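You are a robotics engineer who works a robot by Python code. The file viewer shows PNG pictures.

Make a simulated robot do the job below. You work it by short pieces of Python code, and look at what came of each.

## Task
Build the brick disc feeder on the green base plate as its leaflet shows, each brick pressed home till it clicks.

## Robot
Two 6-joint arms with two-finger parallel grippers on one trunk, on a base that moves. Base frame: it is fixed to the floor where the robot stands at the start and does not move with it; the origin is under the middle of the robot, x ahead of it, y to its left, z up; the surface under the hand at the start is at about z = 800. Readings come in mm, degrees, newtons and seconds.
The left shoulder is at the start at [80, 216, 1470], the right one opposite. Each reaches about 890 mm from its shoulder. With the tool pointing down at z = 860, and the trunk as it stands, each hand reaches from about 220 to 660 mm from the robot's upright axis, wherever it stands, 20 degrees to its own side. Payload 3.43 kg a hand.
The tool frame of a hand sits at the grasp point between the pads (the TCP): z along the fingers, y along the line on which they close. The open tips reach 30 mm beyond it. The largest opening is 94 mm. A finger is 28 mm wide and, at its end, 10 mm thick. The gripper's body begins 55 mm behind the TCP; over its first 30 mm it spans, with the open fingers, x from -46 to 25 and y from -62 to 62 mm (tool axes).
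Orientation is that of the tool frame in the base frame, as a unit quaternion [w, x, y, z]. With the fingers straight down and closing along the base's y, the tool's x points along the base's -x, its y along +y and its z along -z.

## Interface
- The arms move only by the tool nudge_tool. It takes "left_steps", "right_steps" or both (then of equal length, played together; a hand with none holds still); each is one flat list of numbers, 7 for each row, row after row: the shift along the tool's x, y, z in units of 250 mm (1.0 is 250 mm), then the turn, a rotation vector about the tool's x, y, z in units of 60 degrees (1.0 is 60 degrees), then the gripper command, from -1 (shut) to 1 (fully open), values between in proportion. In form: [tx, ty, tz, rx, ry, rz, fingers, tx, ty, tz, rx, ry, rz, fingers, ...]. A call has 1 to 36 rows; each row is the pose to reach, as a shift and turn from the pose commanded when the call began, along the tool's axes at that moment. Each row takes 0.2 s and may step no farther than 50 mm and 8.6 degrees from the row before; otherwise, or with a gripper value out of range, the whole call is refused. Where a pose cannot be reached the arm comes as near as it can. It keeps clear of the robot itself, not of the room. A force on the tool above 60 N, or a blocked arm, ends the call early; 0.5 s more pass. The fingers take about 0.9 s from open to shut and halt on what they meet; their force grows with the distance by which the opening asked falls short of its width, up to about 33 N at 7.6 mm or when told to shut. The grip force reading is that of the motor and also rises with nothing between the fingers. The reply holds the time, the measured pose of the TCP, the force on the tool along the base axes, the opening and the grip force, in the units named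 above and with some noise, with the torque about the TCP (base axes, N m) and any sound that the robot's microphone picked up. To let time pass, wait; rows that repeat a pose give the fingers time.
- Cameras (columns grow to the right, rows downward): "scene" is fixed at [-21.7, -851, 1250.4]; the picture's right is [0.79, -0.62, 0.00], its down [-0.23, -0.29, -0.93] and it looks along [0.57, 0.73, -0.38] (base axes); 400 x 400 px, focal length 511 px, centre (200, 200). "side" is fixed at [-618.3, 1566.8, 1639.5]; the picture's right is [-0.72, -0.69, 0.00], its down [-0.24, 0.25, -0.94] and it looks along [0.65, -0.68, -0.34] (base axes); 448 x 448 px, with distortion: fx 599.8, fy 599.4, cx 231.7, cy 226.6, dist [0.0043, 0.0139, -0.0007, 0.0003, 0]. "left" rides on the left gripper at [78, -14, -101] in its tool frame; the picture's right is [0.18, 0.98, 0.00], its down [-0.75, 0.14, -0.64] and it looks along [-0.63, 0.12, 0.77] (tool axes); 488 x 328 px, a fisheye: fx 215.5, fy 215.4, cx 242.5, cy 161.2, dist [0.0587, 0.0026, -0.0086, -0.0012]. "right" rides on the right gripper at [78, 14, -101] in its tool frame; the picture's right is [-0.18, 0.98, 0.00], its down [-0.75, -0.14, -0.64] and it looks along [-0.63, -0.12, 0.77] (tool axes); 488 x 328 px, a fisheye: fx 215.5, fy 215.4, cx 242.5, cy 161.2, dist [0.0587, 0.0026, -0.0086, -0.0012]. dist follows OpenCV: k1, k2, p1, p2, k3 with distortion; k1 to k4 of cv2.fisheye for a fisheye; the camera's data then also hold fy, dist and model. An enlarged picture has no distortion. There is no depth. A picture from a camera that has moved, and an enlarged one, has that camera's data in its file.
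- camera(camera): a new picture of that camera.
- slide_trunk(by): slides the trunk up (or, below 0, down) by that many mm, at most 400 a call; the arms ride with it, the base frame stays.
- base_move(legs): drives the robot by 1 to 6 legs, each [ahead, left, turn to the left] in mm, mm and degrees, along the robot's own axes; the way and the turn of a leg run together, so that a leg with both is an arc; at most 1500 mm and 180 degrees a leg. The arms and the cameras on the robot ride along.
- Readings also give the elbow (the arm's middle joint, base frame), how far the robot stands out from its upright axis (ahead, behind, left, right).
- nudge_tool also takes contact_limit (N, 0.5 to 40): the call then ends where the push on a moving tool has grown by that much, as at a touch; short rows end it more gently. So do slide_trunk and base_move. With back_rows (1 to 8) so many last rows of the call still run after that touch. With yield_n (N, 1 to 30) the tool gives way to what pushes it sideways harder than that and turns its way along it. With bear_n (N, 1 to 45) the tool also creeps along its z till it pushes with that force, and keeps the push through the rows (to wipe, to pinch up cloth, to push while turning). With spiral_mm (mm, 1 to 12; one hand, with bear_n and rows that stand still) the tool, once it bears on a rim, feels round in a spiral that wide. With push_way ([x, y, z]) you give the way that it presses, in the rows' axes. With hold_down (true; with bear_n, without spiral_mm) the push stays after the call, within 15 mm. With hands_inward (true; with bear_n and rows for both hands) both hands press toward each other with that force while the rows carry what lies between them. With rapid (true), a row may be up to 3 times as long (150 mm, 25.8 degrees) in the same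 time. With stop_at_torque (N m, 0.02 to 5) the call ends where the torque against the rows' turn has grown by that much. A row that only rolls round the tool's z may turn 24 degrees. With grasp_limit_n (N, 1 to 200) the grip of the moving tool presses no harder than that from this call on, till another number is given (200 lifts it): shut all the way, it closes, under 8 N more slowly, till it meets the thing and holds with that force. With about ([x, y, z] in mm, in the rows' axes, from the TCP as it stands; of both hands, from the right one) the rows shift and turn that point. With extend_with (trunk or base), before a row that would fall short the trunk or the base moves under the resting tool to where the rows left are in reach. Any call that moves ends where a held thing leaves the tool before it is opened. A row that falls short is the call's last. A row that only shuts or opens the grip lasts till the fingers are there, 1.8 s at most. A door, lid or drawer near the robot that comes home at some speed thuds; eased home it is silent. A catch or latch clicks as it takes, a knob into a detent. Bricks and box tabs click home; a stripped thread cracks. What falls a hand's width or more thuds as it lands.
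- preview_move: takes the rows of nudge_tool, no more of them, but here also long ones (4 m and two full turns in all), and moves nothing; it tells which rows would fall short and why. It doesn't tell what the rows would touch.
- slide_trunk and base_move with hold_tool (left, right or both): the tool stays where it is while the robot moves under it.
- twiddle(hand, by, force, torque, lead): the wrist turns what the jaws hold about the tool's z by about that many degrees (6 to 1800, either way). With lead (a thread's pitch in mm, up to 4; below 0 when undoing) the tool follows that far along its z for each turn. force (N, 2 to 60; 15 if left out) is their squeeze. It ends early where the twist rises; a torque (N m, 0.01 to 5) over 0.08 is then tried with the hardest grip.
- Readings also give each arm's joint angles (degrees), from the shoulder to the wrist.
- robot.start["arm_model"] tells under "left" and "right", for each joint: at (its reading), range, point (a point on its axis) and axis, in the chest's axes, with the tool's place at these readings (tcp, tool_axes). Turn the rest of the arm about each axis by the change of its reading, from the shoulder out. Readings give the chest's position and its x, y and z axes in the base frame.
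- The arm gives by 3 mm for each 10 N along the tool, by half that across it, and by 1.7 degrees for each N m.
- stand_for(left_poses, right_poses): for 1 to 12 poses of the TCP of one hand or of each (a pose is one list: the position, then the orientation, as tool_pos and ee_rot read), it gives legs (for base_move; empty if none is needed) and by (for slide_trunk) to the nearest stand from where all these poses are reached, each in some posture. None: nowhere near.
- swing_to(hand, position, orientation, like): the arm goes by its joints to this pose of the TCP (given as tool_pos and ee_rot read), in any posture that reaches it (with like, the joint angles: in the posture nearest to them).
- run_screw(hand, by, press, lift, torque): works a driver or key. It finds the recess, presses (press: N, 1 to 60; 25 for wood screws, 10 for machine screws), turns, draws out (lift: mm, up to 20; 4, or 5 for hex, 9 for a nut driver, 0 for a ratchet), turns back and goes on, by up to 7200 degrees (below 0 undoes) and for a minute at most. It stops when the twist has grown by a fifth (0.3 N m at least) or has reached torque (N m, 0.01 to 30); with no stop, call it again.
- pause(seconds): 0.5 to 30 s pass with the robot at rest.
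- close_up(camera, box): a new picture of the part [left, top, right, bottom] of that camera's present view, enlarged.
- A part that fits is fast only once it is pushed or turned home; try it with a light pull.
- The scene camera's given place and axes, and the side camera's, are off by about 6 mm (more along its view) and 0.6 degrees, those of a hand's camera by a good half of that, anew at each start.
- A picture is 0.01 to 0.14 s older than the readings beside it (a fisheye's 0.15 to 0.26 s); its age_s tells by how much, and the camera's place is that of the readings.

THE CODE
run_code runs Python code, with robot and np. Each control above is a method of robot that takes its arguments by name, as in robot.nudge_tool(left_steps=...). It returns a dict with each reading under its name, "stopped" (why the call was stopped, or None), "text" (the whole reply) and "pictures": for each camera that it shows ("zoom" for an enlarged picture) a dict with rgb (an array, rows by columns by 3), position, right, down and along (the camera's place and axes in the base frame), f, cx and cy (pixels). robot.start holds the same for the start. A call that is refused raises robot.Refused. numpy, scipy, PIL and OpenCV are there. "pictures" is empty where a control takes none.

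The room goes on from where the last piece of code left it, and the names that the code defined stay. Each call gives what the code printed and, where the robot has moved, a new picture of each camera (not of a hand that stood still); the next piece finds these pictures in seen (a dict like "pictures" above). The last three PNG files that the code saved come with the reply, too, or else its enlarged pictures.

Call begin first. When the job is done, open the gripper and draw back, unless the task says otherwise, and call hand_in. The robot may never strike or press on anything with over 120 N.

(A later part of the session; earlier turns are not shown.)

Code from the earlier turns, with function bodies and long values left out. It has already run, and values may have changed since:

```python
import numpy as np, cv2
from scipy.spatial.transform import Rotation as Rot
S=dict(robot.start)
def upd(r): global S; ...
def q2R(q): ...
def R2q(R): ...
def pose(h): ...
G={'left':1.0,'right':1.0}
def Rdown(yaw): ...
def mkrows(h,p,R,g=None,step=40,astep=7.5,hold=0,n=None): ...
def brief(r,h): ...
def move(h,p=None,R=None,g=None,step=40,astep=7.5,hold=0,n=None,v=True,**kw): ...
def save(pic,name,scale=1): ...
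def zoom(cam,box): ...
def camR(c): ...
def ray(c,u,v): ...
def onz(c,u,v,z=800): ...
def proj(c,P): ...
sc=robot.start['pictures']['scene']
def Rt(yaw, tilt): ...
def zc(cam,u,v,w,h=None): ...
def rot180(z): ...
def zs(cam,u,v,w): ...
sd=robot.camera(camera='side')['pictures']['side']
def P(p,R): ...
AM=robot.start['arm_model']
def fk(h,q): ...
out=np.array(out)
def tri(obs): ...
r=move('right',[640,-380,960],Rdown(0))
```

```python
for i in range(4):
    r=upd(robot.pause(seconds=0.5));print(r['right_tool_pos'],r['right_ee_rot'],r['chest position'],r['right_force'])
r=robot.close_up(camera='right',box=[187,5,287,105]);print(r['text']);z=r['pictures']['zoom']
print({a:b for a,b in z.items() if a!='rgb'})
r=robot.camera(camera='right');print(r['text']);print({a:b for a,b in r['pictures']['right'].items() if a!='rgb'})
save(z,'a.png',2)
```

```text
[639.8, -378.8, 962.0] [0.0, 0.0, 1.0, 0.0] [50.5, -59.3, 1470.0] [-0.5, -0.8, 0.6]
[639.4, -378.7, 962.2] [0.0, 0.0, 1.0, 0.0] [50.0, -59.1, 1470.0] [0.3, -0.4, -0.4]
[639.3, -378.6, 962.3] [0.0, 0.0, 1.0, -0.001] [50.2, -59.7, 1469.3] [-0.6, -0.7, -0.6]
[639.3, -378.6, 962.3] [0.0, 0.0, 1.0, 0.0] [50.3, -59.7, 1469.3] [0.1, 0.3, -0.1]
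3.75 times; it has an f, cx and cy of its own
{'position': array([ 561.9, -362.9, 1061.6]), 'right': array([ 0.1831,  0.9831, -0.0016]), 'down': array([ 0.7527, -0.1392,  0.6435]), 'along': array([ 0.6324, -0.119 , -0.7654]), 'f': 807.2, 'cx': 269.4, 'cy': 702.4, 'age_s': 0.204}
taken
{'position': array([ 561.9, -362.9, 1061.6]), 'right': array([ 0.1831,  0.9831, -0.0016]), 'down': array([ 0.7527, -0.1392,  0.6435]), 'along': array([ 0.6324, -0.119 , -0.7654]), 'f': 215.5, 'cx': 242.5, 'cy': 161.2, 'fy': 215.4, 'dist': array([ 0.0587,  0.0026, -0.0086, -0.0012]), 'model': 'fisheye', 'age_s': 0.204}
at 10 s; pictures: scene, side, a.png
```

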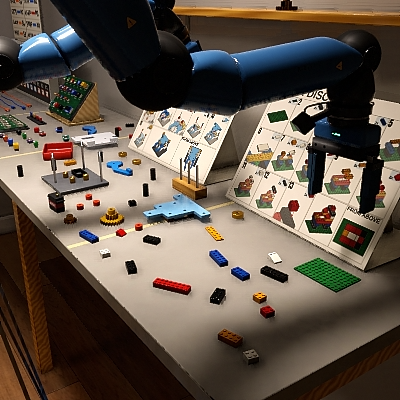

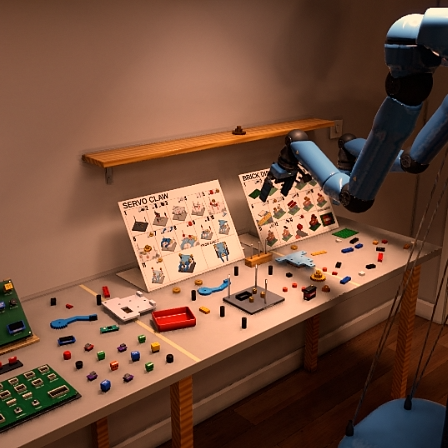

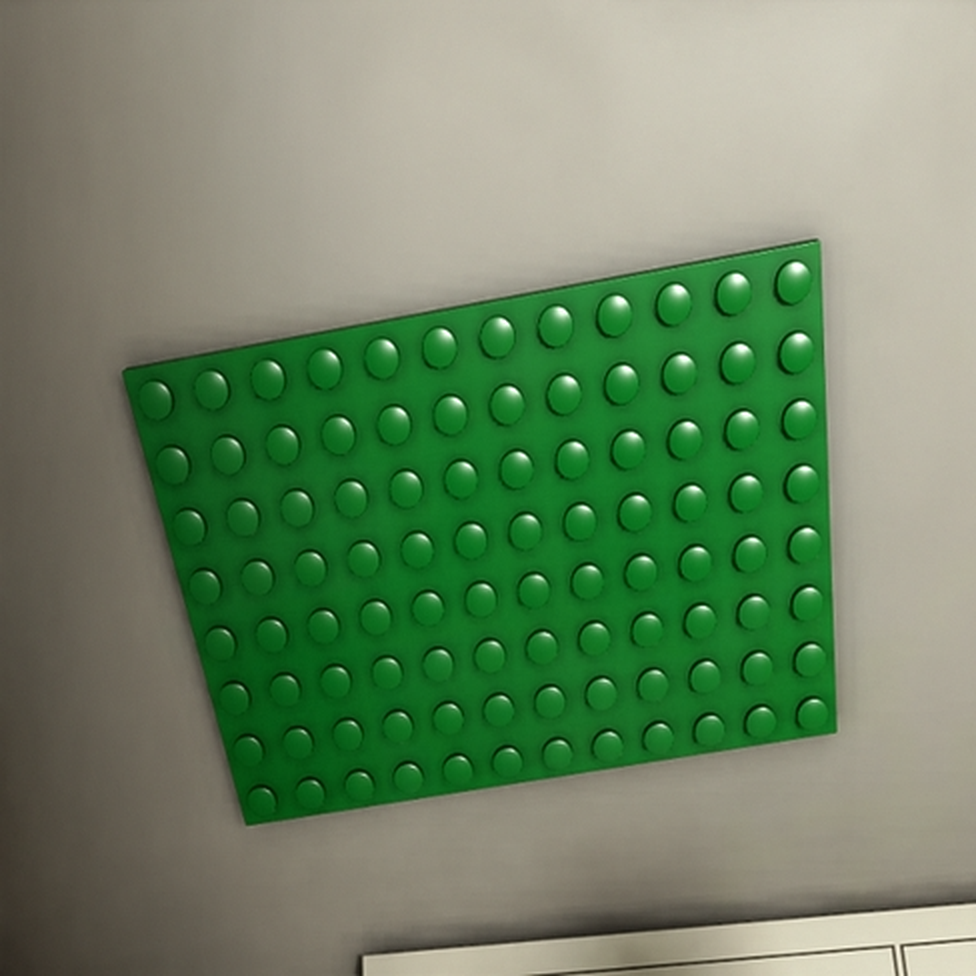

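```python
def cpic(h):
    r=robot.camera(camera=h);return r['pictures'][h]
def zpts(cam,pts,c=None,margin=5,minw=0):
    if c is None: c=cpic(cam)
    uv=proj(c,np.asarray(pts));H,W=c['rgb'].shape[:2]
    lo=uv.min(0)-margin;hi=uv.max(0)+margin;m=(lo+hi)/2;s=np.maximum(hi-lo,minw)
    lo=np.maximum(m-s/2,0);hi=np.minimum(m+s/2,[W,H])
    return zoom(cam,[lo[0],lo[1],hi[0],hi[1]])
def settle(t=0.5): return upd(robot.pause(seconds=t))
PC=np.array([617.,-380,803])
ppts=[PC+[a*36,b*52,0] for a in(-1,1) for b in(-1,1)]
cal=[]
def calshot(yaw,tilt,off,roll=0):
    R=Rt(yaw,tilt)@Rot.from_euler('x',roll,degrees=True).as_matrix()
    p=PC-R@np.array(off,float)
    r=move('right',p,R,v=False)
    if 'out of reach' in r['text'] or r['stopped']: print(r['text'])
    settle(1.0)
    z=zpts('right',ppts)
    p1,R1=pose('right')
    cal.append(dict(z=z,p=p1,R=R1,j=S['right_joint angles']))
    print(yaw,tilt,p.round(1),p1,(R1.T@(z['position']-p1)).round(1),z['f'])
for a in [(0,0,(15,5,110)),(0,0,(20,5,75)),(45,0,(15,5,100)),(90,0,(15,5,100)),(135,0,(15,5,100)),(90,0,(25,5,75)),(0,20,(15,5,100)),(-45,0,(15,5,100)),(-90,0,(15,5,100)),(-135,0,(15,5,100)),(-90,0,(25,5,75)),(0,-10,(15,5,100)),(0,0,(15,5,100),20),(0,0,(15,5,100),-20),(0,0,(15,5,160))]:
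    calshot(*a)
def mosaic(ims,n=4,s=240):
    ims=[cv2.resize(np.asarray(i['rgb'] if isinstance(i,dict) else i),(s,s),interpolation=cv2.INTER_AREA) for i in ims]
    while len(ims)%n: ims.append(np.zeros_like(ims[0]))
    return np.vstack([np.hstack(ims[i:i+n]) for i in range(0,len(ims),n)])
save(mosaic([c['z'] for c in cal]),'a.png')
```

```text
0 0 [ 632. -385.  913.] [ 633.9 -385.2  912.4] [  78.8   13.7 -100.4] 716.6
0 0 [ 637. -385.  878.] [ 636.7 -385.4  877.7] [  80.1   15.8 -100.1] 620.9
45 0 [ 631.1 -372.9  903. ] [ 630.5 -372.8  902.4] [  78.2   16.1 -101.6] 621.8
90 0 [ 622. -365.  903.] [ 621.5 -364.6  902.6] [  77.1   13.6 -101. ] 689.4
135 0 [ 609.9 -365.9  903. ] [ 609.1 -364.9  904.5] [  79.5   14.6 -100.4] 619.5
90 0 [ 622. -355.  878.] [ 622.  -356.1  877.4] [  77.4   14.3 -100.7] 600.5
0 20 [ 596.9 -385.   902.1] [ 598.  -385.8  901.9] [  78.3   15.7 -100.7] 701.3
-45 0 [ 624.1 -394.1  903. ] [ 623.4 -393.2  902.1] [  78.4   13.5 -102. ] 622.3
-90 0 [ 612. -395.  903.] [ 613.  -395.6  903.9] [  78.    15.2 -100.8] 688.9
-135 0 [ 602.9 -387.1  903. ] [ 603.1 -386.   903.5] [  75.7   15.  -100.2] 613.8
-90 0 [ 612. -405.  878.] [ 611.2 -407.1  877.7] [ 79.8  15.  -99.6] 603.4
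0 -10 [ 649.1 -385.   898.9] [ 648.9 -384.2  898.6] [  78.6   14.  -100.6] 703.6
0 0 [ 632.  -350.5  898.7] [ 631.7 -350.4  898.1] [  77.2   15.3 -101.4] 737.6
0 0 [ 632.  -418.9  895.3] [ 631.9 -419.   896.4] [  77.7   16.2 -100.1] 723.9
0 0 [ 632. -385.  963.] [ 632.5 -386.3  962.6] [  76.5   15.6 -100.1] 852.2
at 51 s; pictures: scene, right, side, a.png
```

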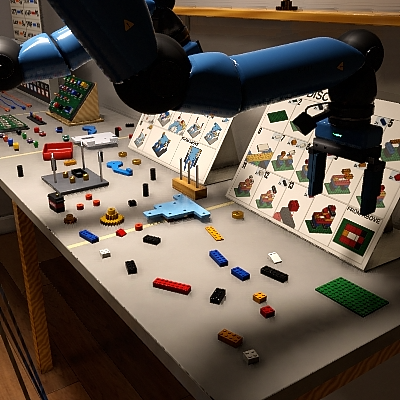

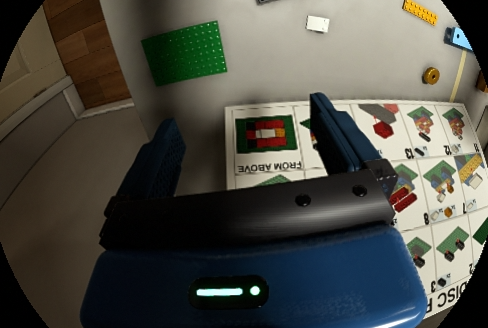

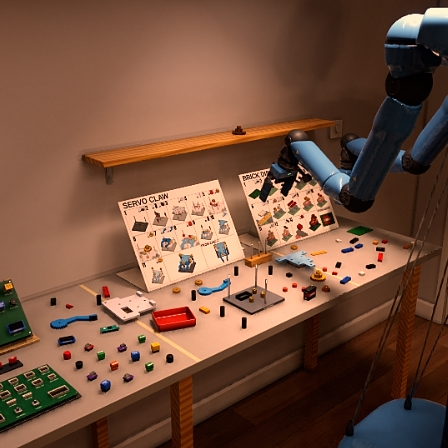

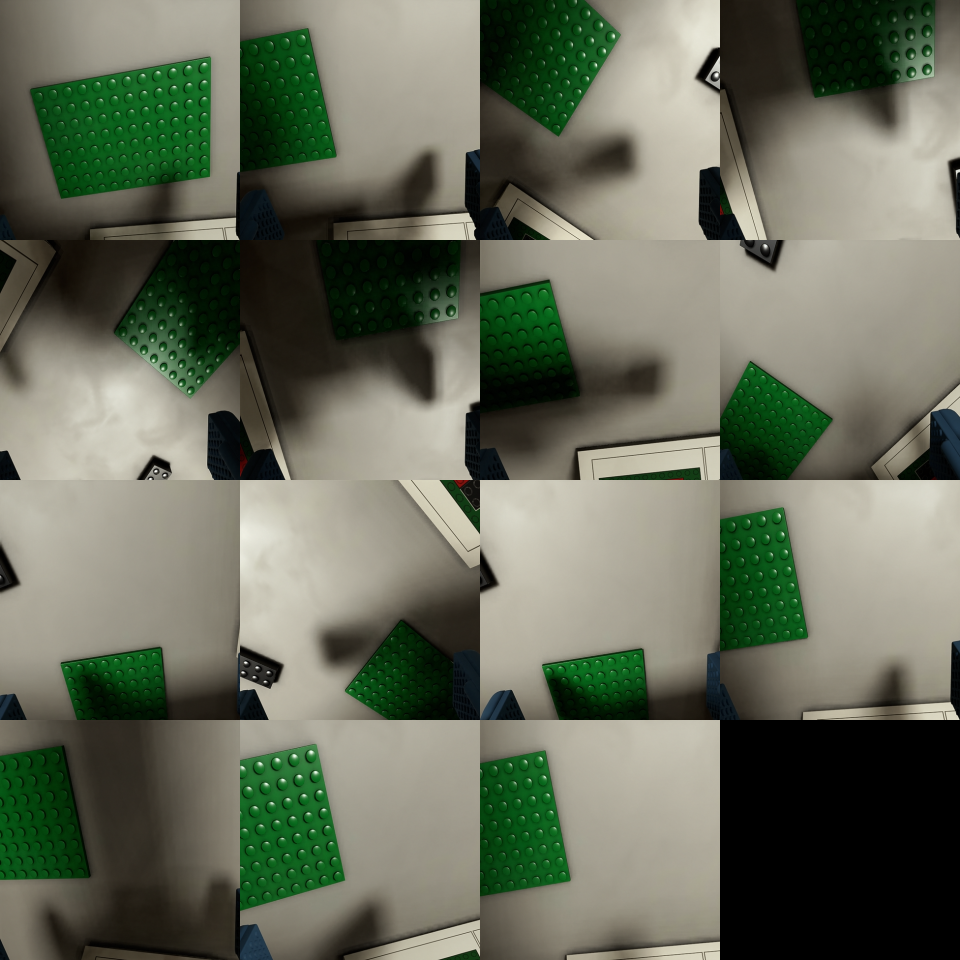

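```python
c=seen['right']
cs=np.array([onz(c,u,v,803) for u,v in [(141,40),(217,21),(227,71),(156,86)]]);print(cs.round(1),cs.mean(0))
PC=cs.mean(0)
ppts=[PC+[a*38,b*54,0] for a in(-1,1) for b in(-1,1)]
cal0=cal;cal=[]
for a in [(0,0,(15,5,110)),(0,0,(22,5,75)),(45,0,(15,5,100)),(90,0,(15,5,100)),(135,0,(15,5,100)),(90,0,(25,5,85)),(0,20,(15,5,100)),(-45,0,(15,5,100)),(-90,0,(15,5,100)),(-135,0,(15,5,100)),(-90,0,(25,5,85)),(0,-10,(15,5,100)),(0,0,(15,5,100),20),(0,0,(15,5,100),-20),(0,0,(15,5,160)),(0,0,(15,5,110))]:
    calshot(*a)
save(mosaic([c['z'] for c in cal]),'a.png')
```

```text
[[ 561.8 -493.9  803. ]
 [ 565.5 -400.5  803. ]
 [ 626.1 -402.3  803. ]
 [ 623.5 -496.5  803. ]] [ 594.23698347 -448.29493634  803.        ]
0 0 [ 609.2 -453.3  913. ] [ 608.7 -452.1  913.6] [  78.    14.4 -101. ] 700.7
0 0 [ 616.2 -453.3  878. ] [ 616.2 -453.8  878.9] [ 77.8  15.1 -99.4] 584.4
45 0 [ 608.4 -441.2  903. ] [ 609.3 -441.   902.2] [  79.1   15.2 -100.8] 590.1
90 0 [ 599.2 -433.3  903. ] [ 599.5 -433.2  902.6] [  76.7   14.9 -100.3] 658.2
135 0 [ 587.2 -434.2  903. ] [ 587.3 -433.9  903.3] [  77.9   14.2 -101.2] 595.9
90 0 [ 599.2 -423.3  888. ] [ 597.5 -423.3  889.2] [  77.8   13.9 -100. ] 617.8
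0 20 [ 574.1 -453.3  902.1] [ 574.4 -452.5  900.7] [  76.9   14.  -100.6] 662.2
-45 0 [ 601.3 -462.4  903. ] [ 602.9 -463.   903.6] [  78.5   14.7 -100.7] 593.4
-90 0 [ 589.2 -463.3  903. ] [ 588.2 -462.7  902.7] [ 78.1  14.3 -99.8] 661.7
-135 0 [ 580.1 -455.4  903. ] [ 579.8 -456.5  904.3] [  78.3   12.9 -100.1] 588.5
-90 0 [ 589.2 -473.3  888. ] [ 590.4 -472.7  885.6] [  78.3   13.  -101.8] 610.7
0 -10 [ 626.4 -453.3  898.9] [ 626.3 -452.7  900.4] [  78.4   14.5 -100.4] 678.0
0 0 [ 609.2 -418.8  898.7] [ 607.9 -419.7  897.7] [  77.5   14.7 -100.9] 710.6
0 0 [ 609.2 -487.2  895.3] [ 610.8 -487.6  896.2] [  78.2   16.3 -100. ] 690.0
0 0 [ 609.2 -453.3  963. ] [ 610.4 -452.7  962.6] [  79.3   14.9 -101.2] 829.9
0 0 [ 609.2 -453.3  913. ] [ 606.6 -452.8  913.3] [  76.5   14.2 -102. ] 700.7
at 93 s; pictures: scene, right, side, a.png
```

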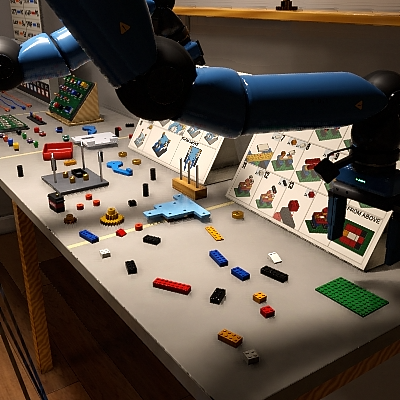

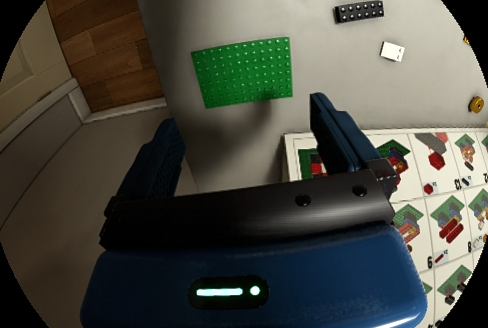

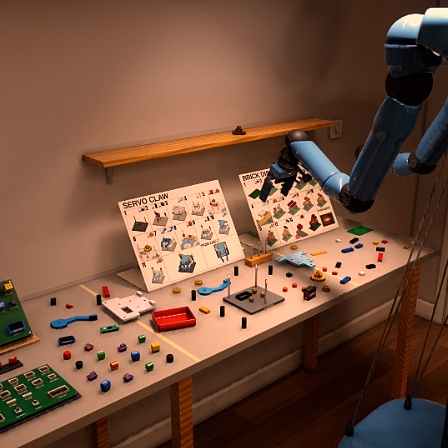

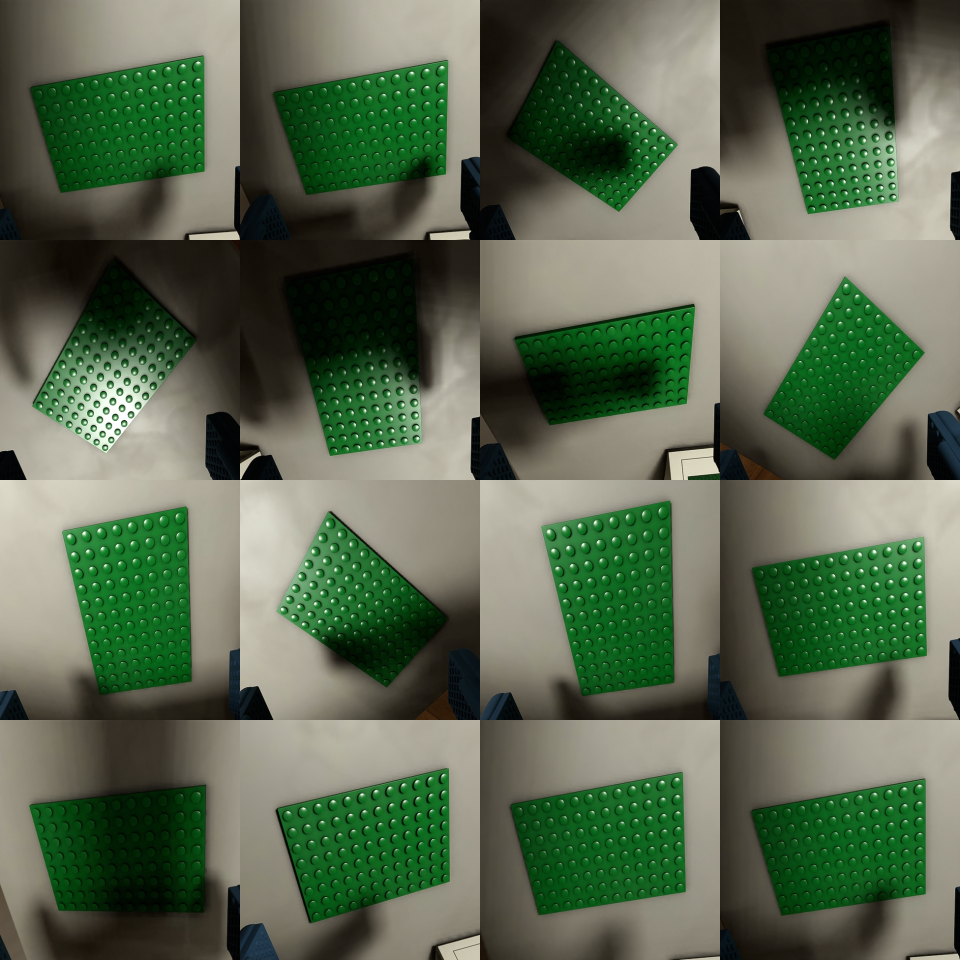

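```python
from scipy.optimize import least_squares
from scipy.ndimage import map_coordinates, gaussian_filter
def Rz(a): return Rot.from_euler('z',a,degrees=True).as_matrix()
def prism(prof,W):
    # profile in (x,z), counter-clockwise seen from -y; extruded along y. returns verts, faces
    n=len(prof);V=np.array([[x,-W/2,z] for x,z in prof]+[[x,W/2,z] for x,z in prof],float)
    F=[list(range(n)),list(range(2*n-1,n-1,-1))]+[[i,i+n,(i+1)%n+n,(i+1)%n] for i in range(n)]
    c=V.mean(0);N=[]
    for f in F:
        nn=np.cross(V[f[1]]-V[f[0]],V[f[2]]-V[f[1]]);nn/=np.linalg.norm(nn)
        if nn@(V[f[0]]-c)<0: nn=-nn
        N.append(nn)
    E={}
    for k,f in enumerate(F):
        for a,b in zip(f,f[1:]+f[:1]): E.setdefault((min(a,b),max(a,b)),[]).append(k)
    return dict(V=V,F=F,N=np.array(N),E=E)
def box(L,W,H): return prism([(-L/2,0),(L/2,0),(L/2,H),(-L/2,H)],W)
def edges(M,campos_obj,sil=True):
    vis=[M['N'][k]@(campos_obj-M['V'][f[0]])>0 for k,f in enumerate(M['F'])]
    return [(a,b,vis[k[0]]!=vis[k[1]]) for (a,b),k in M['E'].items() if (vis[k[0]]!=vis[k[1]]) or (not sil and vis[k[0]])]
def samples(M,cp,ds=1.5,sil=True,trim=0.8):
    Ps=[];Ds=[]
    for a,b,s in edges(M,cp,sil):
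        A,B=M['V'][a],M['V'][b];l=np.linalg.norm(B-A)
        if l<2*trim+.3: continue
        for t in np.linspace(trim/l,1-trim/l,max(2,int(l/ds))): Ps.append(A+(B-A)*t);Ds.append((B-A)/l)
    return np.array(Ps),np.array(Ds)
def feat(z,mode='rgb'):
    a=z['rgb'].astype(float)
    if mode=='green': a=((a[...,1]-(a[...,0]+a[...,2])/2)/(a.sum(2)/3+12))[...,None]*100
    return gaussian_filter(a,(0.7,0.7,0))
def search(Fi,uv,nr,rng):
    s=np.arange(-rng-1,rng+1.01,0.25);tg=np.stack([-nr[:,1],nr[:,0]],1);prof=0
    for o in(-1.5,0,1.5):
        pts=uv[:,None]+nr[:,None]*s[None,:,None]+o*tg[:,None]
        prof=prof+np.stack([map_coordinates(Fi[...,k],[pts[...,1]+PIX,pts[...,0]+PIX],order=1,mode='nearest') for k in range(Fi.shape[2])],-1)/3
    g=np.linalg.norm(prof[:,8:]-prof[:,:-8],axis=2);ss=s[4:-4]
    gw=g*np.exp(-0.5*(ss/(rng*1.0))**2)
    i=gw.argmax(1);off=[];st=[]
    for k,j in enumerate(i):
        lo=max(0,j-4);hi=min(len(ss),j+5);j=lo+g[k,lo:hi].argmax()
        lo=max(0,j-4);hi=min(len(ss),j+5);w=np.maximum(g[k,lo:hi]-0.7*g[k,j],0)+1e-9
        off.append((w*ss[lo:hi]).sum()/w.sum());st.append(g[k,j])
    return np.array(off),np.array(st)
PIX=-0.5
def match(z,Fi,M,R,t,rng,sil=True,ds=1.5,keep=None):
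    cp=R.T@(np.array(z['position'])-t);Ps,Ds=samples(M,cp,ds,sil)
    if keep is not None:
        m=keep(Ps,Ds);Ps=Ps[m];Ds=Ds[m]
    uv=proj(z,Ps@R.T+t);d=proj(z,(Ps+.2*Ds)@R.T+t)-uv;d/=np.linalg.norm(d,axis=1)[:,None];nr=np.stack([d[:,1],-d[:,0]],1)
    H,W=Fi.shape[:2];m=(uv[:,0]>3)&(uv[:,0]<W-3)&(uv[:,1]>3)&(uv[:,1]<H-3)
    Ps,uv,nr=Ps[m],uv[m],nr[m]
    off,st=search(Fi,uv,nr,rng)
    return Ps,uv+nr*off[:,None],nr,st
def fit6(z,M,R,t,mode='green',rngs=(20,10,5,3,2)):
    Fi=feat(z,mode)
    for rng in rngs:
        Ps,q,nr,st=match(z,Fi,M,R,t,rng);w=np.minimum(st/np.median(st),1)
        f=lambda x:(((proj(z,Ps@(Rot.from_rotvec(x[:3]/100).as_matrix()@R).T+t+x[3:])-q)*nr).sum(1))*w
        s=least_squares(f,np.zeros(6),loss='cauchy',f_scale=max(.3,rng/6))
        R=Rot.from_rotvec(s.x[:3]/100).as_matrix()@R;t=t+s.x[3:]
    return R,t,(Ps,q,nr,w),np.median(abs(s.fun))
PL=box(63.8,95.8,3.2)
for c in cal:
    R,t,m,e=fit6(c['z'],PL,Rz(-2),np.array([PC[0],PC[1],800.]))
    c['fit']=(R,t,m);print(t.round(2),Rot.from_matrix(R).as_euler('xyz',degrees=True).round(2),round(e,2))
```

```text
[ 594.15 -449.51  794.74] [-0.24  1.04 -1.64] 0.06
[ 595.46 -448.61  794.84] [-0.14  0.73 -1.63] 0.07
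[ 594.35 -452.39  795.7 ] [-0.23  0.49 -1.74] 0.07
[ 597.49 -452.66  795.32] [-0.45 -0.13 -1.59] 0.09
[ 596.45 -452.8   790.48] [ -2.23 -16.78  -1.36] 0.29
[ 597.57 -451.26  795.3 ] [-3.02 -1.07 -2.1 ] 0.16
[ 596.96 -448.33  794.81] [-0.23  0.67 -1.75] 0.05
[ 597.07 -445.54  795.38] [-0.11  0.74 -1.65] 0.08
[ 599.24 -445.62  795.59] [ 0.66  0.41 -1.68] 0.08
[ 592.69 -450.28  782.65] [-10.27 -15.96   4.91] 0.08
[ 599.16 -445.76  796.32] [ 0.49  0.37 -1.75] 0.08
[ 594.93 -448.3   796.67] [ 0.    0.59 -1.66] 0.05
[ 595.54 -450.08  795.24] [-0.32  0.56 -1.85] 0.11
[ 594.86 -446.74  795.71] [ 0.06  0.57 -1.51] 0.05
[ 594.3  -448.56  796.13] [-0.21  1.19 -1.68] 0.06
[ 595.45 -449.04  796.99] [-0.19  0.94 -1.66] 0.06
at 93 s; pictures: none, as the robot has not moved
```

```python
# nominal camera axes in tool frame
Cn=np.mean([c['R'].T@camR(c['z']).T for c in cal],0);u_,s_,v_=np.linalg.svd(Cn);Cn=u_@v_
tn=np.mean([c['R'].T@(c['z']['position']-c['p']) for c in cal+cal0],0);print(Cn.round(4),tn)
for c in cal[:6]: print(np.degrees(Rot.from_matrix(c['R']@Cn@camR(c['z'])).as_rotvec()).round(3))
good=[i for i in range(16) if i not in(4,5,9)]
def joint(src,good,dims=False):
    n=len(good)
    def f(x):
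        dC=Rot.from_rotvec(np.radians(x[:3])).as_matrix();tc=x[3:6];tp=x[6:9];Rp=Rz(x[9]);res=[]
        for k,i in enumerate(good):
            c=cal[i];z=c['z'];Rw=camR(z).T@Cn.T
            pw=c['p'] if src=='tool' else (z['position']-Rw@tn if src=='cam' else (c['p']+z['position']-Rw@tn)/2)
            e=x[10+6*k:16+6*k]
            Rw=Rot.from_rotvec(np.radians(e[:3])).as_matrix()@Rw;pw=pw+e[3:]
            Cw=Rw@dC@Cn
            zz=dict(z,position=pw+Rw@tc,right=Cw[:,0],down=Cw[:,1],along=Cw[:,2])
            Ps,q,nr,w=c['fit'][2]
            res+=[((proj(zz,Ps@Rp.T+tp)-q)*nr).sum(1)*w/0.6,e[:3]/0.1,e[3:]/0.6]
        return np.concatenate(res)
    x0=np.r_[0,0,0,tn,596,-449,798,-1.7,np.zeros(6*n)]
    s=least_squares(f,x0,loss='soft_l1');E=s.x[10:].reshape(-1,6)
    cov=np.linalg.inv(s.jac.T@s.jac)
    print(src,s.cost,s.x[:10].round(2),'\n sd',np.sqrt(np.diag(cov))[:10].round(2),'\n resid',E.std(0).round(2));return s.x
xt=joint('tool',good);xc=joint('cam',good);xm=joint('mean',good)
```

```text
[[-0.1839 -0.7535 -0.6311]
 [ 0.9829 -0.141  -0.1181]
 [ 0.     -0.6421  0.7666]] [  78.02491132   14.67863449 -100.64507697]
[ 0.111 -0.235  0.021]
[-0.057  0.118 -0.072]
[0.04  0.008 0.1  ]
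[ 0.051  0.051 -0.127]
[-0.042 -0.122 -0.032]
[-0.03  -0.009 -0.077]
tool 91.58267806317215 [-1.9000e-01 -6.8000e-01  9.0000e-02  7.6240e+01  1.2790e+01 -1.0143e+02
  5.9928e+02 -4.4995e+02  7.9705e+02 -1.7600e+00] 
 sd [0.06 0.05 0.26 0.32 0.48 1.34 0.3  0.28 1.34 0.25] 
 resid [0.1  0.07 0.05 0.59 0.47 0.46]
cam 92.99772606924006 [-2.0000e-01 -6.8000e-01  1.1000e-01  7.6870e+01  1.3290e+01 -1.0415e+02
  5.9872e+02 -4.4931e+02  7.9984e+02 -1.7900e+00] 
 sd [0.06 0.05 0.26 0.34 0.49 1.06 0.32 0.3  1.06 0.26] 
 resid [0.1  0.07 0.05 0.47 0.57 0.59]
mean 88.80910647345677 [-1.9000e-01 -6.8000e-01  1.1000e-01  7.6540e+01  1.3040e+01 -1.0283e+02
  5.9899e+02 -4.4967e+02  7.9851e+02 -1.7800e+00] 
 sd [0.06 0.05 0.26 0.32 0.47 1.12 0.3  0.29 1.12 0.25] 
 resid [0.1  0.07 0.05 0.4  0.42 0.41]
at 93 s; pictures: none, as the robot has not moved
```

```python
CAL={'right':dict(Cn=Cn,tn=tn,C=Rot.from_rotvec(np.radians(xm[:3])).as_matrix()@Cn,t=xm[3:6].copy())}
def gq(gap): return float(np.clip(gap/47-1,-1,1))
def fixcam(h,z):
    k=CAL[h];p1,R1=pose(h)
    Rw=camR(z).T@k['Cn'].T
    dv=Rot.from_matrix(R1@Rw.T).as_rotvec();Rw=Rot.from_rotvec(dv/2).as_matrix()@Rw
    pw=(p1+z['position']-Rw@k['tn'])/2
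    return setcam(h,z,pw,Rw)
def setcam(h,z,pw,Rw):
    k=CAL[h];Cw=Rw@k['C']
    return dict(z,position=pw+Rw@k['t'],right=Cw[:,0],down=Cw[:,1],along=Cw[:,2],tp=np.array(pw,float),tR=Rw)
def full(h): return fixcam(h,cpic(h))
def shot(h,pts,margin=5,minw=0):
    c=full(h);return fixcam(h,zpts(h,pts,c,margin,minw))
def rel(h,d=(0,0,0),rv=(0,0,0),g=None,n=None,hold=0,v=True,step=40,**kw):
    d=np.array(d,float);rv=np.array(rv,float)
    if n is None: n=int(max(1,np.ceil(np.linalg.norm(d)/step),np.ceil(np.linalg.norm(rv)/7.5)))
    if g is None: g=G[h]
    rows=[]
    for i in list(range(1,n+1))+[n]*hold: rows+=list(d*i/n/250)+list(rv*i/n/60)+[g]
    r=upd(robot.nudge_tool(**{h+'_steps':[float(x) for x in rows]},**kw));G[h]=g
    if v: brief(r,h)
    ex=extra(r)
    if ex: print('   >>',ex)
    return r
STD=('time_s','left_','right_','trunk travel','robot x','stands out','chest ','right joints allow','left joints allow')
def extra(r): return ' | '.join(l for l in r['text'].split('\n') if not l.startswith(STD))
move('right',[652,-455,850],Rdown(0),g=gq(24),hold=2)
r=rel('right',(0,0,12),n=3)
r=rel('right',(0,0,14),n=14,contact_limit=3);print(r['text'])
r=settle(1);brief(r,'right')
```

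```text
right t 94.6 pos [648.3, -455.9, 857.0] F [0.5, 0.0, -0.2] T [0.0, 0.03, 0.03] gap 24.4 gf 0.0 stop None
right t 95.2 pos [646.1, -455.0, 853.5] F [0.3, 0.3, 0.3] T [-0.02, -0.03, -0.01] gap 24.4 gf 0.0 stop None
   >> right hand out of reach, approached as far as the arm can: row 2 (row 2: the arm is stretched; short by 6.0 mm and 0.0 degrees)
right t 96.6 pos [644.7, -452.8, 849.2] F [-0.5, -0.5, -0.4] T [0.01, -0.02, 0.0] gap 24.4 gf 0.0 stop None
   >> right hand out of reach, approached as far as the arm can: row 6 (row 6: the arm is stretched; short by 3.0 mm and 0.0 degrees)
time_s: 96.6
left_tool_pos: [652.3, 31.0, 1059.3]
left_ee_rot: [0.217, 0.041, 0.975, -0.009]
left_force: [0.0, -0.2, -0.2]
left_wrist_torque: [-0.01, -0.02, 0.01]
left_finger_gap: 94.1
left_grasp_force: 0.0
left_joint angles: [-15.2, 18.4, 0.0, 98.0, -4.4, -91.7, 9.3]
left_elbow: [273.6, 116.6, 1137.5]
right_tool_pos: [644.7, -452.8, 849.2]
right_ee_rot: [-0.001, 0.001, 1.0, -0.002]
right_force: [-0.5, -0.5, -0.4]
right_wrist_torque: [0.01, -0.02, 0.0]
right_finger_gap: 24.4
right_grasp_force: 0.0
right_joint angles: [19.1, 47.6, 0.0, 11.0, -0.3, -58.4, -18.9]
right_elbow: [406.4, -369.7, 1249.8]
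right hand out of reach, approached as far as the arm can: row 6 (row 6: the arm is stretched; short by 3.0 mm and 0.0 degrees)
right joints allow a turn about the tool's z of: [190.0, -150.0]
trunk travel left (down, up): [-801.0, 39.0]
robot x, y, heading: [49.8, -60.2, -0.2]
stands out: [647.0, 379.0, 354.0, 442.0]
chest position: [49.9, -60.5, 1469.5]
chest axes: [[1.0, 0.0002, -0.0002], [-0.0002, 1.0, 0.0001], [0.0002, -0.0001, 1.0]]
right t 97.6 pos [644.9, -452.9, 849.3] F [0.3, -0.7, 0.4] T [-0.02, -0.03, 0.0] gap 24.4 gf 0.0 stop None
at 98 s; pictures: scene, right, side
```

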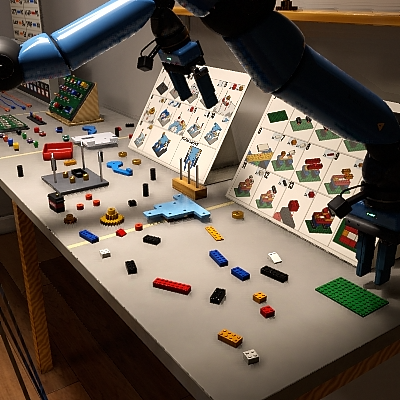

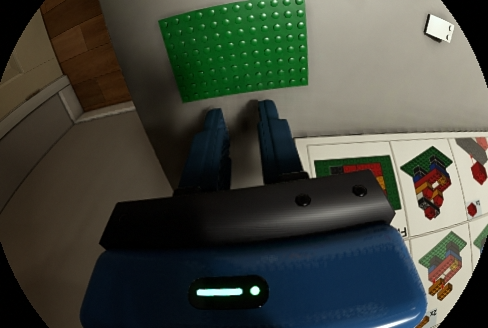

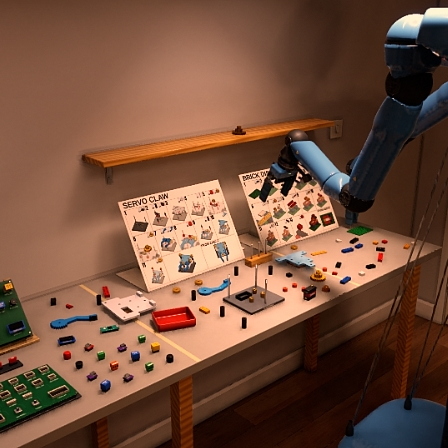

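```python
def move(h,p=None,R=None,g=None,step=40,astep=7.5,hold=0,n=None,v=True,**kw):
    rows=mkrows(h,p,R,g,step,astep,hold,n)
    r=upd(robot.nudge_tool(**{h+'_steps':rows},**kw))
    if g is not None: G[h]=g
    if v or r['stopped']: brief(r,h)
    ex=extra(r)
    if ex: print('   >>',ex)
    return r
move('left',[540,150,1110],Rt(0,45))
move('right',[625,-450,970],Rdown(0))
r=upd(robot.slide_trunk(by=-70));brief(r,'right');brief(r,'left')
settle(1)
move('right',[652,-455,850],Rdown(0),hold=1)
r=rel('right',(0,0,12),n=3)
r=rel('right',(0,0,14),n=14,contact_limit=3);print(r['text'])
r=settle(1);brief(r,'right')
```

```text
left t 99.2 pos [538.7, 149.6, 1110.9] F [-0.6, 0.2, 0.9] T [0.02, -0.03, -0.02] gap 94.1 gf 0.0 stop None
right t 100.9 pos [622.6, -452.0, 970.8] F [-0.2, 0.1, -0.3] T [0.01, 0.01, -0.01] gap 24.4 gf 0.2 stop None
right t 102.3 pos [624.3, -451.4, 901.0] F [0.4, -0.9, 0.3] T [-0.03, 0.04, 0.0] gap 24.4 gf 0.0 stop None
left t 102.3 pos [539.9, 149.5, 1041.5] F [-0.1, -0.3, -0.2] T [-0.01, 0.02, 0.02] gap 94.1 gf 0.1 stop None
right t 104.4 pos [652.8, -453.8, 850.5] F [0.9, 0.4, -0.1] T [0.02, -0.06, 0.04] gap 24.4 gf 0.0 stop None
right t 105.4 pos [651.4, -453.4, 837.0] F [0.0, 0.6, 0.3] T [0.05, 0.03, -0.03] gap 24.4 gf 0.1 stop None
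right t 108.0 pos [652.1, -454.0, 830.0] F [0.5, 0.0, 0.5] T [-0.02, 0.0, -0.03] gap 24.4 gf 0.1 stop stopped in row 11 (right hand): the force on the tool changed by as much as was asked; the commanded pose now lies on the row's line, as far along as the tool got
   >> stopped in row 11 (right hand): the force on the tool changed by as much as was asked; the commanded pose now lies on the row's line, as far along as the tool got
time_s: 108.0
left_tool_pos: [539.7, 149.4, 1040.6]
left_ee_rot: [0.381, -0.002, 0.925, 0.001]
left_force: [-0.4, 0.2, -0.2]
left_wrist_torque: [0.02, -0.01, 0.0]
left_finger_gap: 94.1
left_grasp_force: 0.1
left_joint angles: [-1.6, -8.5, 0.0, 133.3, -1.2, -80.0, 1.5]
left_elbow: [114.0, 157.3, 1035.7]
right_tool_pos: [652.1, -454.0, 830.0]
right_ee_rot: [-0.002, 0.0, 1.0, 0.0]
right_force: [0.5, 0.0, 0.5]
right_wrist_torque: [-0.02, 0.0, -0.03]
right_finger_gap: 24.4
right_grasp_force: 0.1
right_joint angles: [19.0, 37.3, 0.0, 41.3, -0.1, -78.8, -18.9]
right_elbow: [366.2, -353.9, 1132.0]
right joints allow a turn about the tool's z of: [190.0, -150.0]
trunk travel left (down, up): [-731.0, 109.0]
robot x, y, heading: [49.8, -60.2, -0.2]
stands out: [652.0, 379.0, 354.0, 444.0]
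chest position: [50.5, -59.4, 1399.5]
chest axes: [[1.0, 0.0002, 0.0], [-0.0002, 1.0, 0.0], [0.0, 0.0, 1.0]]
stopped in row 11 (right hand): the force on the tool changed by as much as was asked; the commanded pose now lies on the row's line, as far along as the tool got
right t 109.0 pos [652.1, -454.0, 830.0] F [0.2, -0.6, 0.3] T [0.02, 0.01, 0.02] gap 24.4 gf 0.1 stop None
at 109 s; pictures: scene, right, left, side
```

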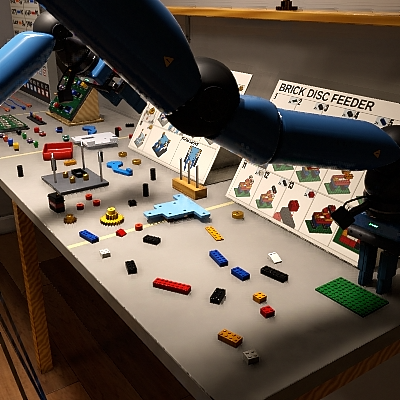

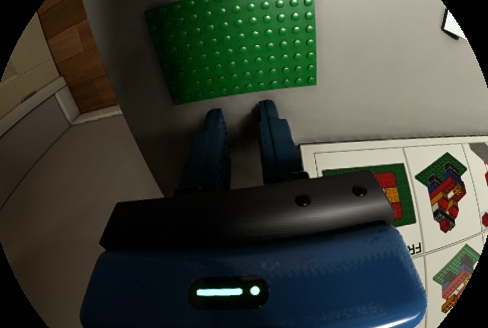

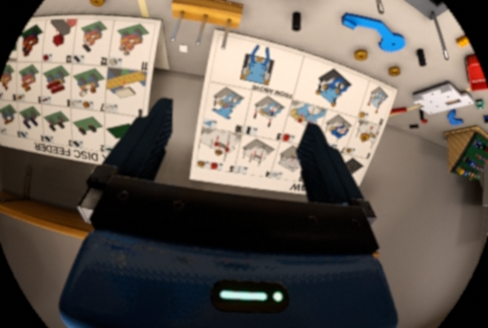

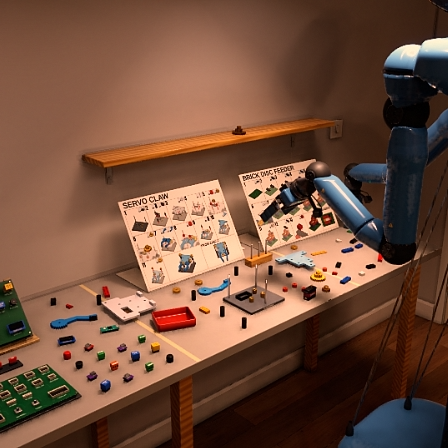

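```python
def intool(z,R,t): return z['tR'].T@R, z['tR'].T@(t-z['tp'])
def eul(R): return Rot.from_matrix(R).as_euler('xyz',degrees=True)
def overlay(z,items,scale=2,sil=False):
    im=cv2.resize(np.ascontiguousarray(z['rgb']).astype(np.uint8),None,fx=scale,fy=scale,interpolation=cv2.INTER_CUBIC)
    for M,R,t,col in items:
        cp=R.T@(np.array(z['position'])-t)
        for a,b,s in edges(M,cp,sil):
            pts=np.linspace(M['V'][a],M['V'][b],max(3,int(np.linalg.norm(M['V'][a]-M['V'][b])/1.0)))
            for q in proj(z,pts@R.T+t)*scale-0.5:
                if abs(q).max()<5000: cv2.circle(im,(int(round(q[0]*16)),int(round(q[1]*16))),16,col,-1,cv2.LINE_AA,4)
    return im
PT=np.array([599.,-449.7,799]);PY=-1.78
def mpts(M,R,t): return M['V']@R.T+t
for k in range(3):
    z=shot('right',mpts(PL,Rz(PY),PT))
    R,t,m,e=fit6(z,PL,Rz(PY),PT);Rr,tr=intool(z,R,t)
    n=Rr[:,2];print(t.round(2),eul(R).round(2),'in tool',tr.round(2),'table z at tcp',((n@tr)/n[2]).round(2),round(e,2),S['right_force'])
    if k<2: rel('right',(0,0,0.7),hold=3)
save(overlay(z,[(PL,R,t,(255,0,0))]),'a.png')
z=fixcam('right',zs('right',243,115,90));save(z,'b.png',2)
rel('right',(0,0,-15))
```

```text
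[ 597.82 -449.62  798.57] [ 0.08 -0.04 -1.71] in tool [54.3   5.18 31.43] table z at tcp 31.16 0.08 [0.2, -0.6, 0.3]
right t 110.2 pos [652.1, -454.0, 830.0] F [-1.5, -0.3, 2.6] T [0.06, 0.02, 0.0] gap 24.5 gf 0.0 stop None
[ 597.83 -449.64  798.58] [ 0.1  -0.03 -1.71] in tool [54.3   5.17 31.41] table z at tcp 31.17 0.08 [-1.5, -0.3, 2.6]
right t 111.1 pos [652.1, -454.0, 829.9] F [-1.2, 0.2, 2.4] T [-0.01, 0.03, 0.0] gap 24.4 gf 0.1 stop None
[ 597.81 -449.61  798.52] [ 0.07  0.   -1.72] in tool [54.3   5.18 31.37] table z at tcp 31.17 0.08 [-1.2, 0.2, 2.4]
right t 111.8 pos [650.4, -453.9, 843.6] F [1.4, 0.2, -0.1] T [0.0, -0.02, 0.0] gap 24.4 gf 0.0 stop None
at 112 s; pictures: scene, right, side, a.png, b.png
```

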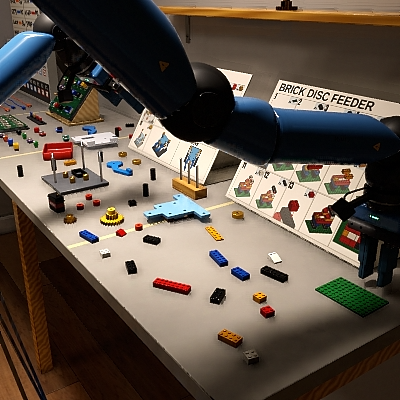

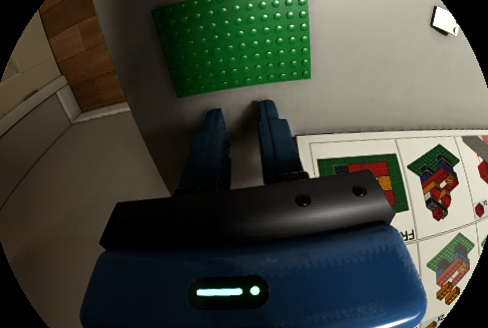

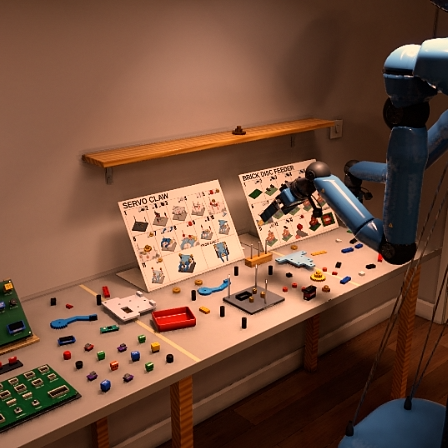

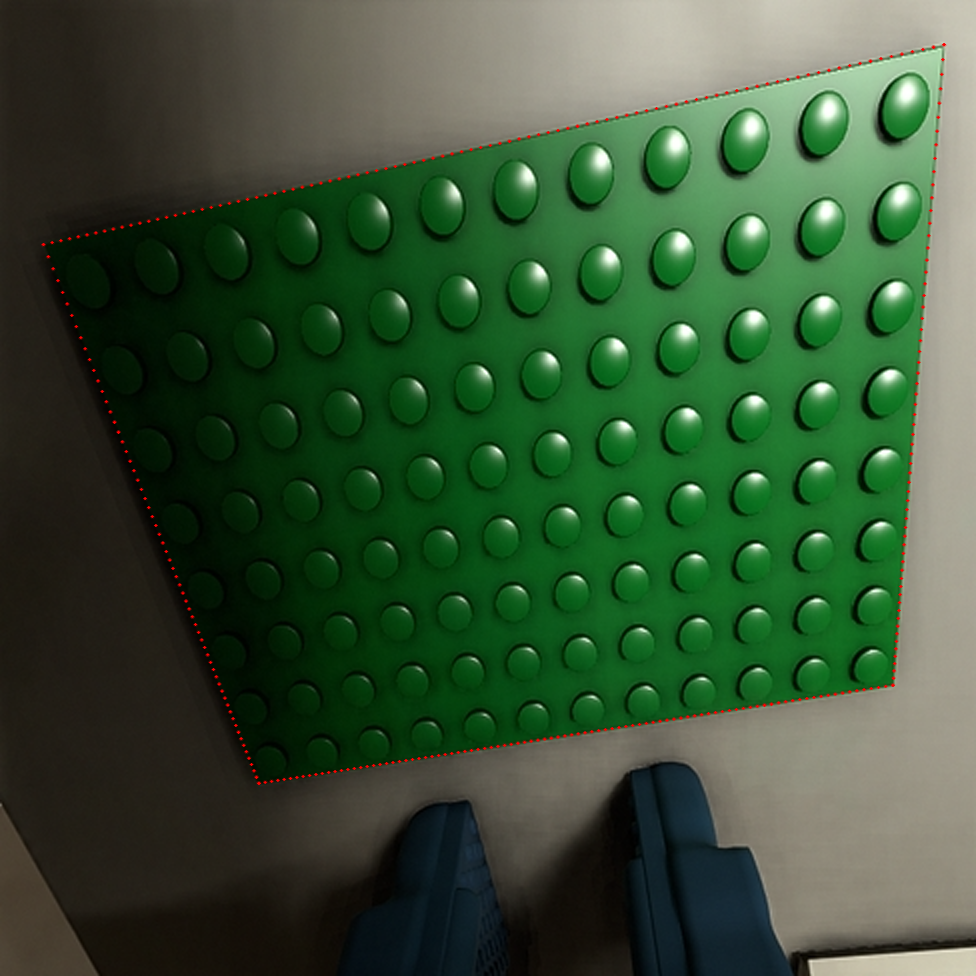

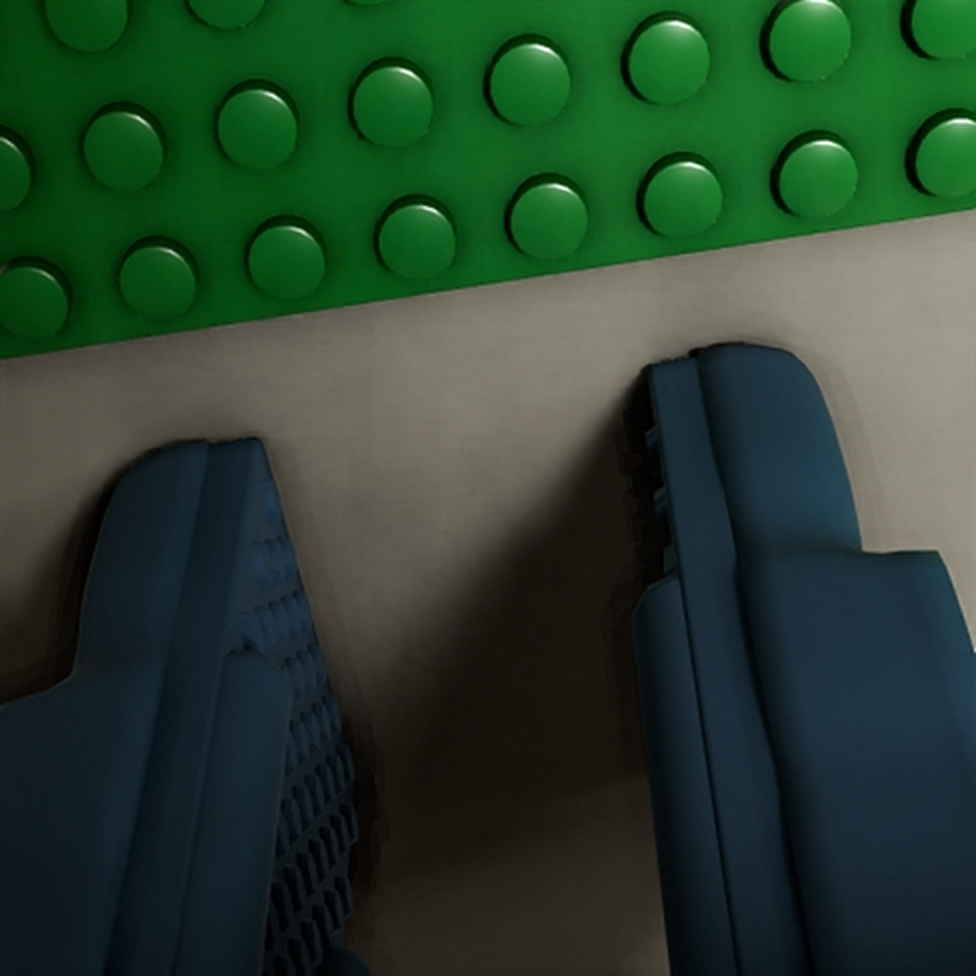

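```python
CAL['right']['t'][2]=-104.0
PT=np.array([598.6,-449.6,800.])
def ortho(z,x0,x1,y0,y1,zz=809.6,s=3,grid=50):
    # image: up=+x, left=+y
    xs=x1-(np.arange(int((x1-x0)*s))+.5)/s;ys=y1-(np.arange(int((y1-y0)*s))+.5)/s
    X,Y=np.meshgrid(xs,ys,indexing='ij');Pw=np.stack([X,Y,np.full_like(X,zz)],-1)
    uv=proj(z,Pw).astype(np.float32)+PIX
    im=cv2.remap(np.ascontiguousarray(z['rgb']).astype(np.uint8),uv[...,0],uv[...,1],cv2.INTER_CUBIC)
    if grid:
        for x in np.arange(np.ceil(x0/grid)*grid,x1,grid):
            r=int((x1-x)*s);im[r]=im[r]*.6+np.array([0,100,100]);cv2.putText(im,'%g'%x,(2,r-2),0,.45,(255,255,0),1)
        for y in np.arange(np.ceil(y0/grid)*grid,y1,grid):
            r=min(int((y1-y)*s),im.shape[1]-1);im[:,r]=im[:,r]*.6+np.array([0,100,100]);cv2.putText(im,'%g'%y,(r+2,12),0,.45,(255,255,0),1)
    return im
move('right',[600,-450,900],Rdown(0),g=1,v=False)
move('right',[470,-380,960],Rt(0,10),v=False);settle()
z1=fixcam('right',zoom('right',[100,0,400,180]))
move('right',[450,-130,960],Rt(0,12),v=False);settle()
z2=fixcam('right',zoom('right',[100,0,400,180]))
move('right',[560,-250,960],Rt(0,3),v=False);settle()
z3=fixcam('right',zoom('right',[100,0,400,180]))
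save(ortho(z1,290,620,-530,-200),'a.png');save(ortho(z2,290,620,-290,40),'b.png');save(ortho(z3,400,700,-400,-70),'c.png')
```

```text
Traceback (most recent call last):
  File "code29", line 23, in <module>
    save(ortho(z1,290,620,-530,-200),'a.png');save(ortho(z2,290,620,-290,40),'b.png');save(ortho(z3,400,700,-400,-70),'c.png')
                                                                                           ~~~~~^^^^^^^^^^^^^^^^^^^^^
  File "code29", line 12, in ortho
    r=int((x1-x)*s);im[r]=im[r]*.6+np.array([0,100,100]);cv2.putText(im,'%g'%x,(2,r-2),0,.45,(255,255,0),1)
                          ~~^^^
IndexError: index 900 is out of bounds for axis 0 with size 900
at 119 s; pictures: scene, right, side, a.png, b.png
```

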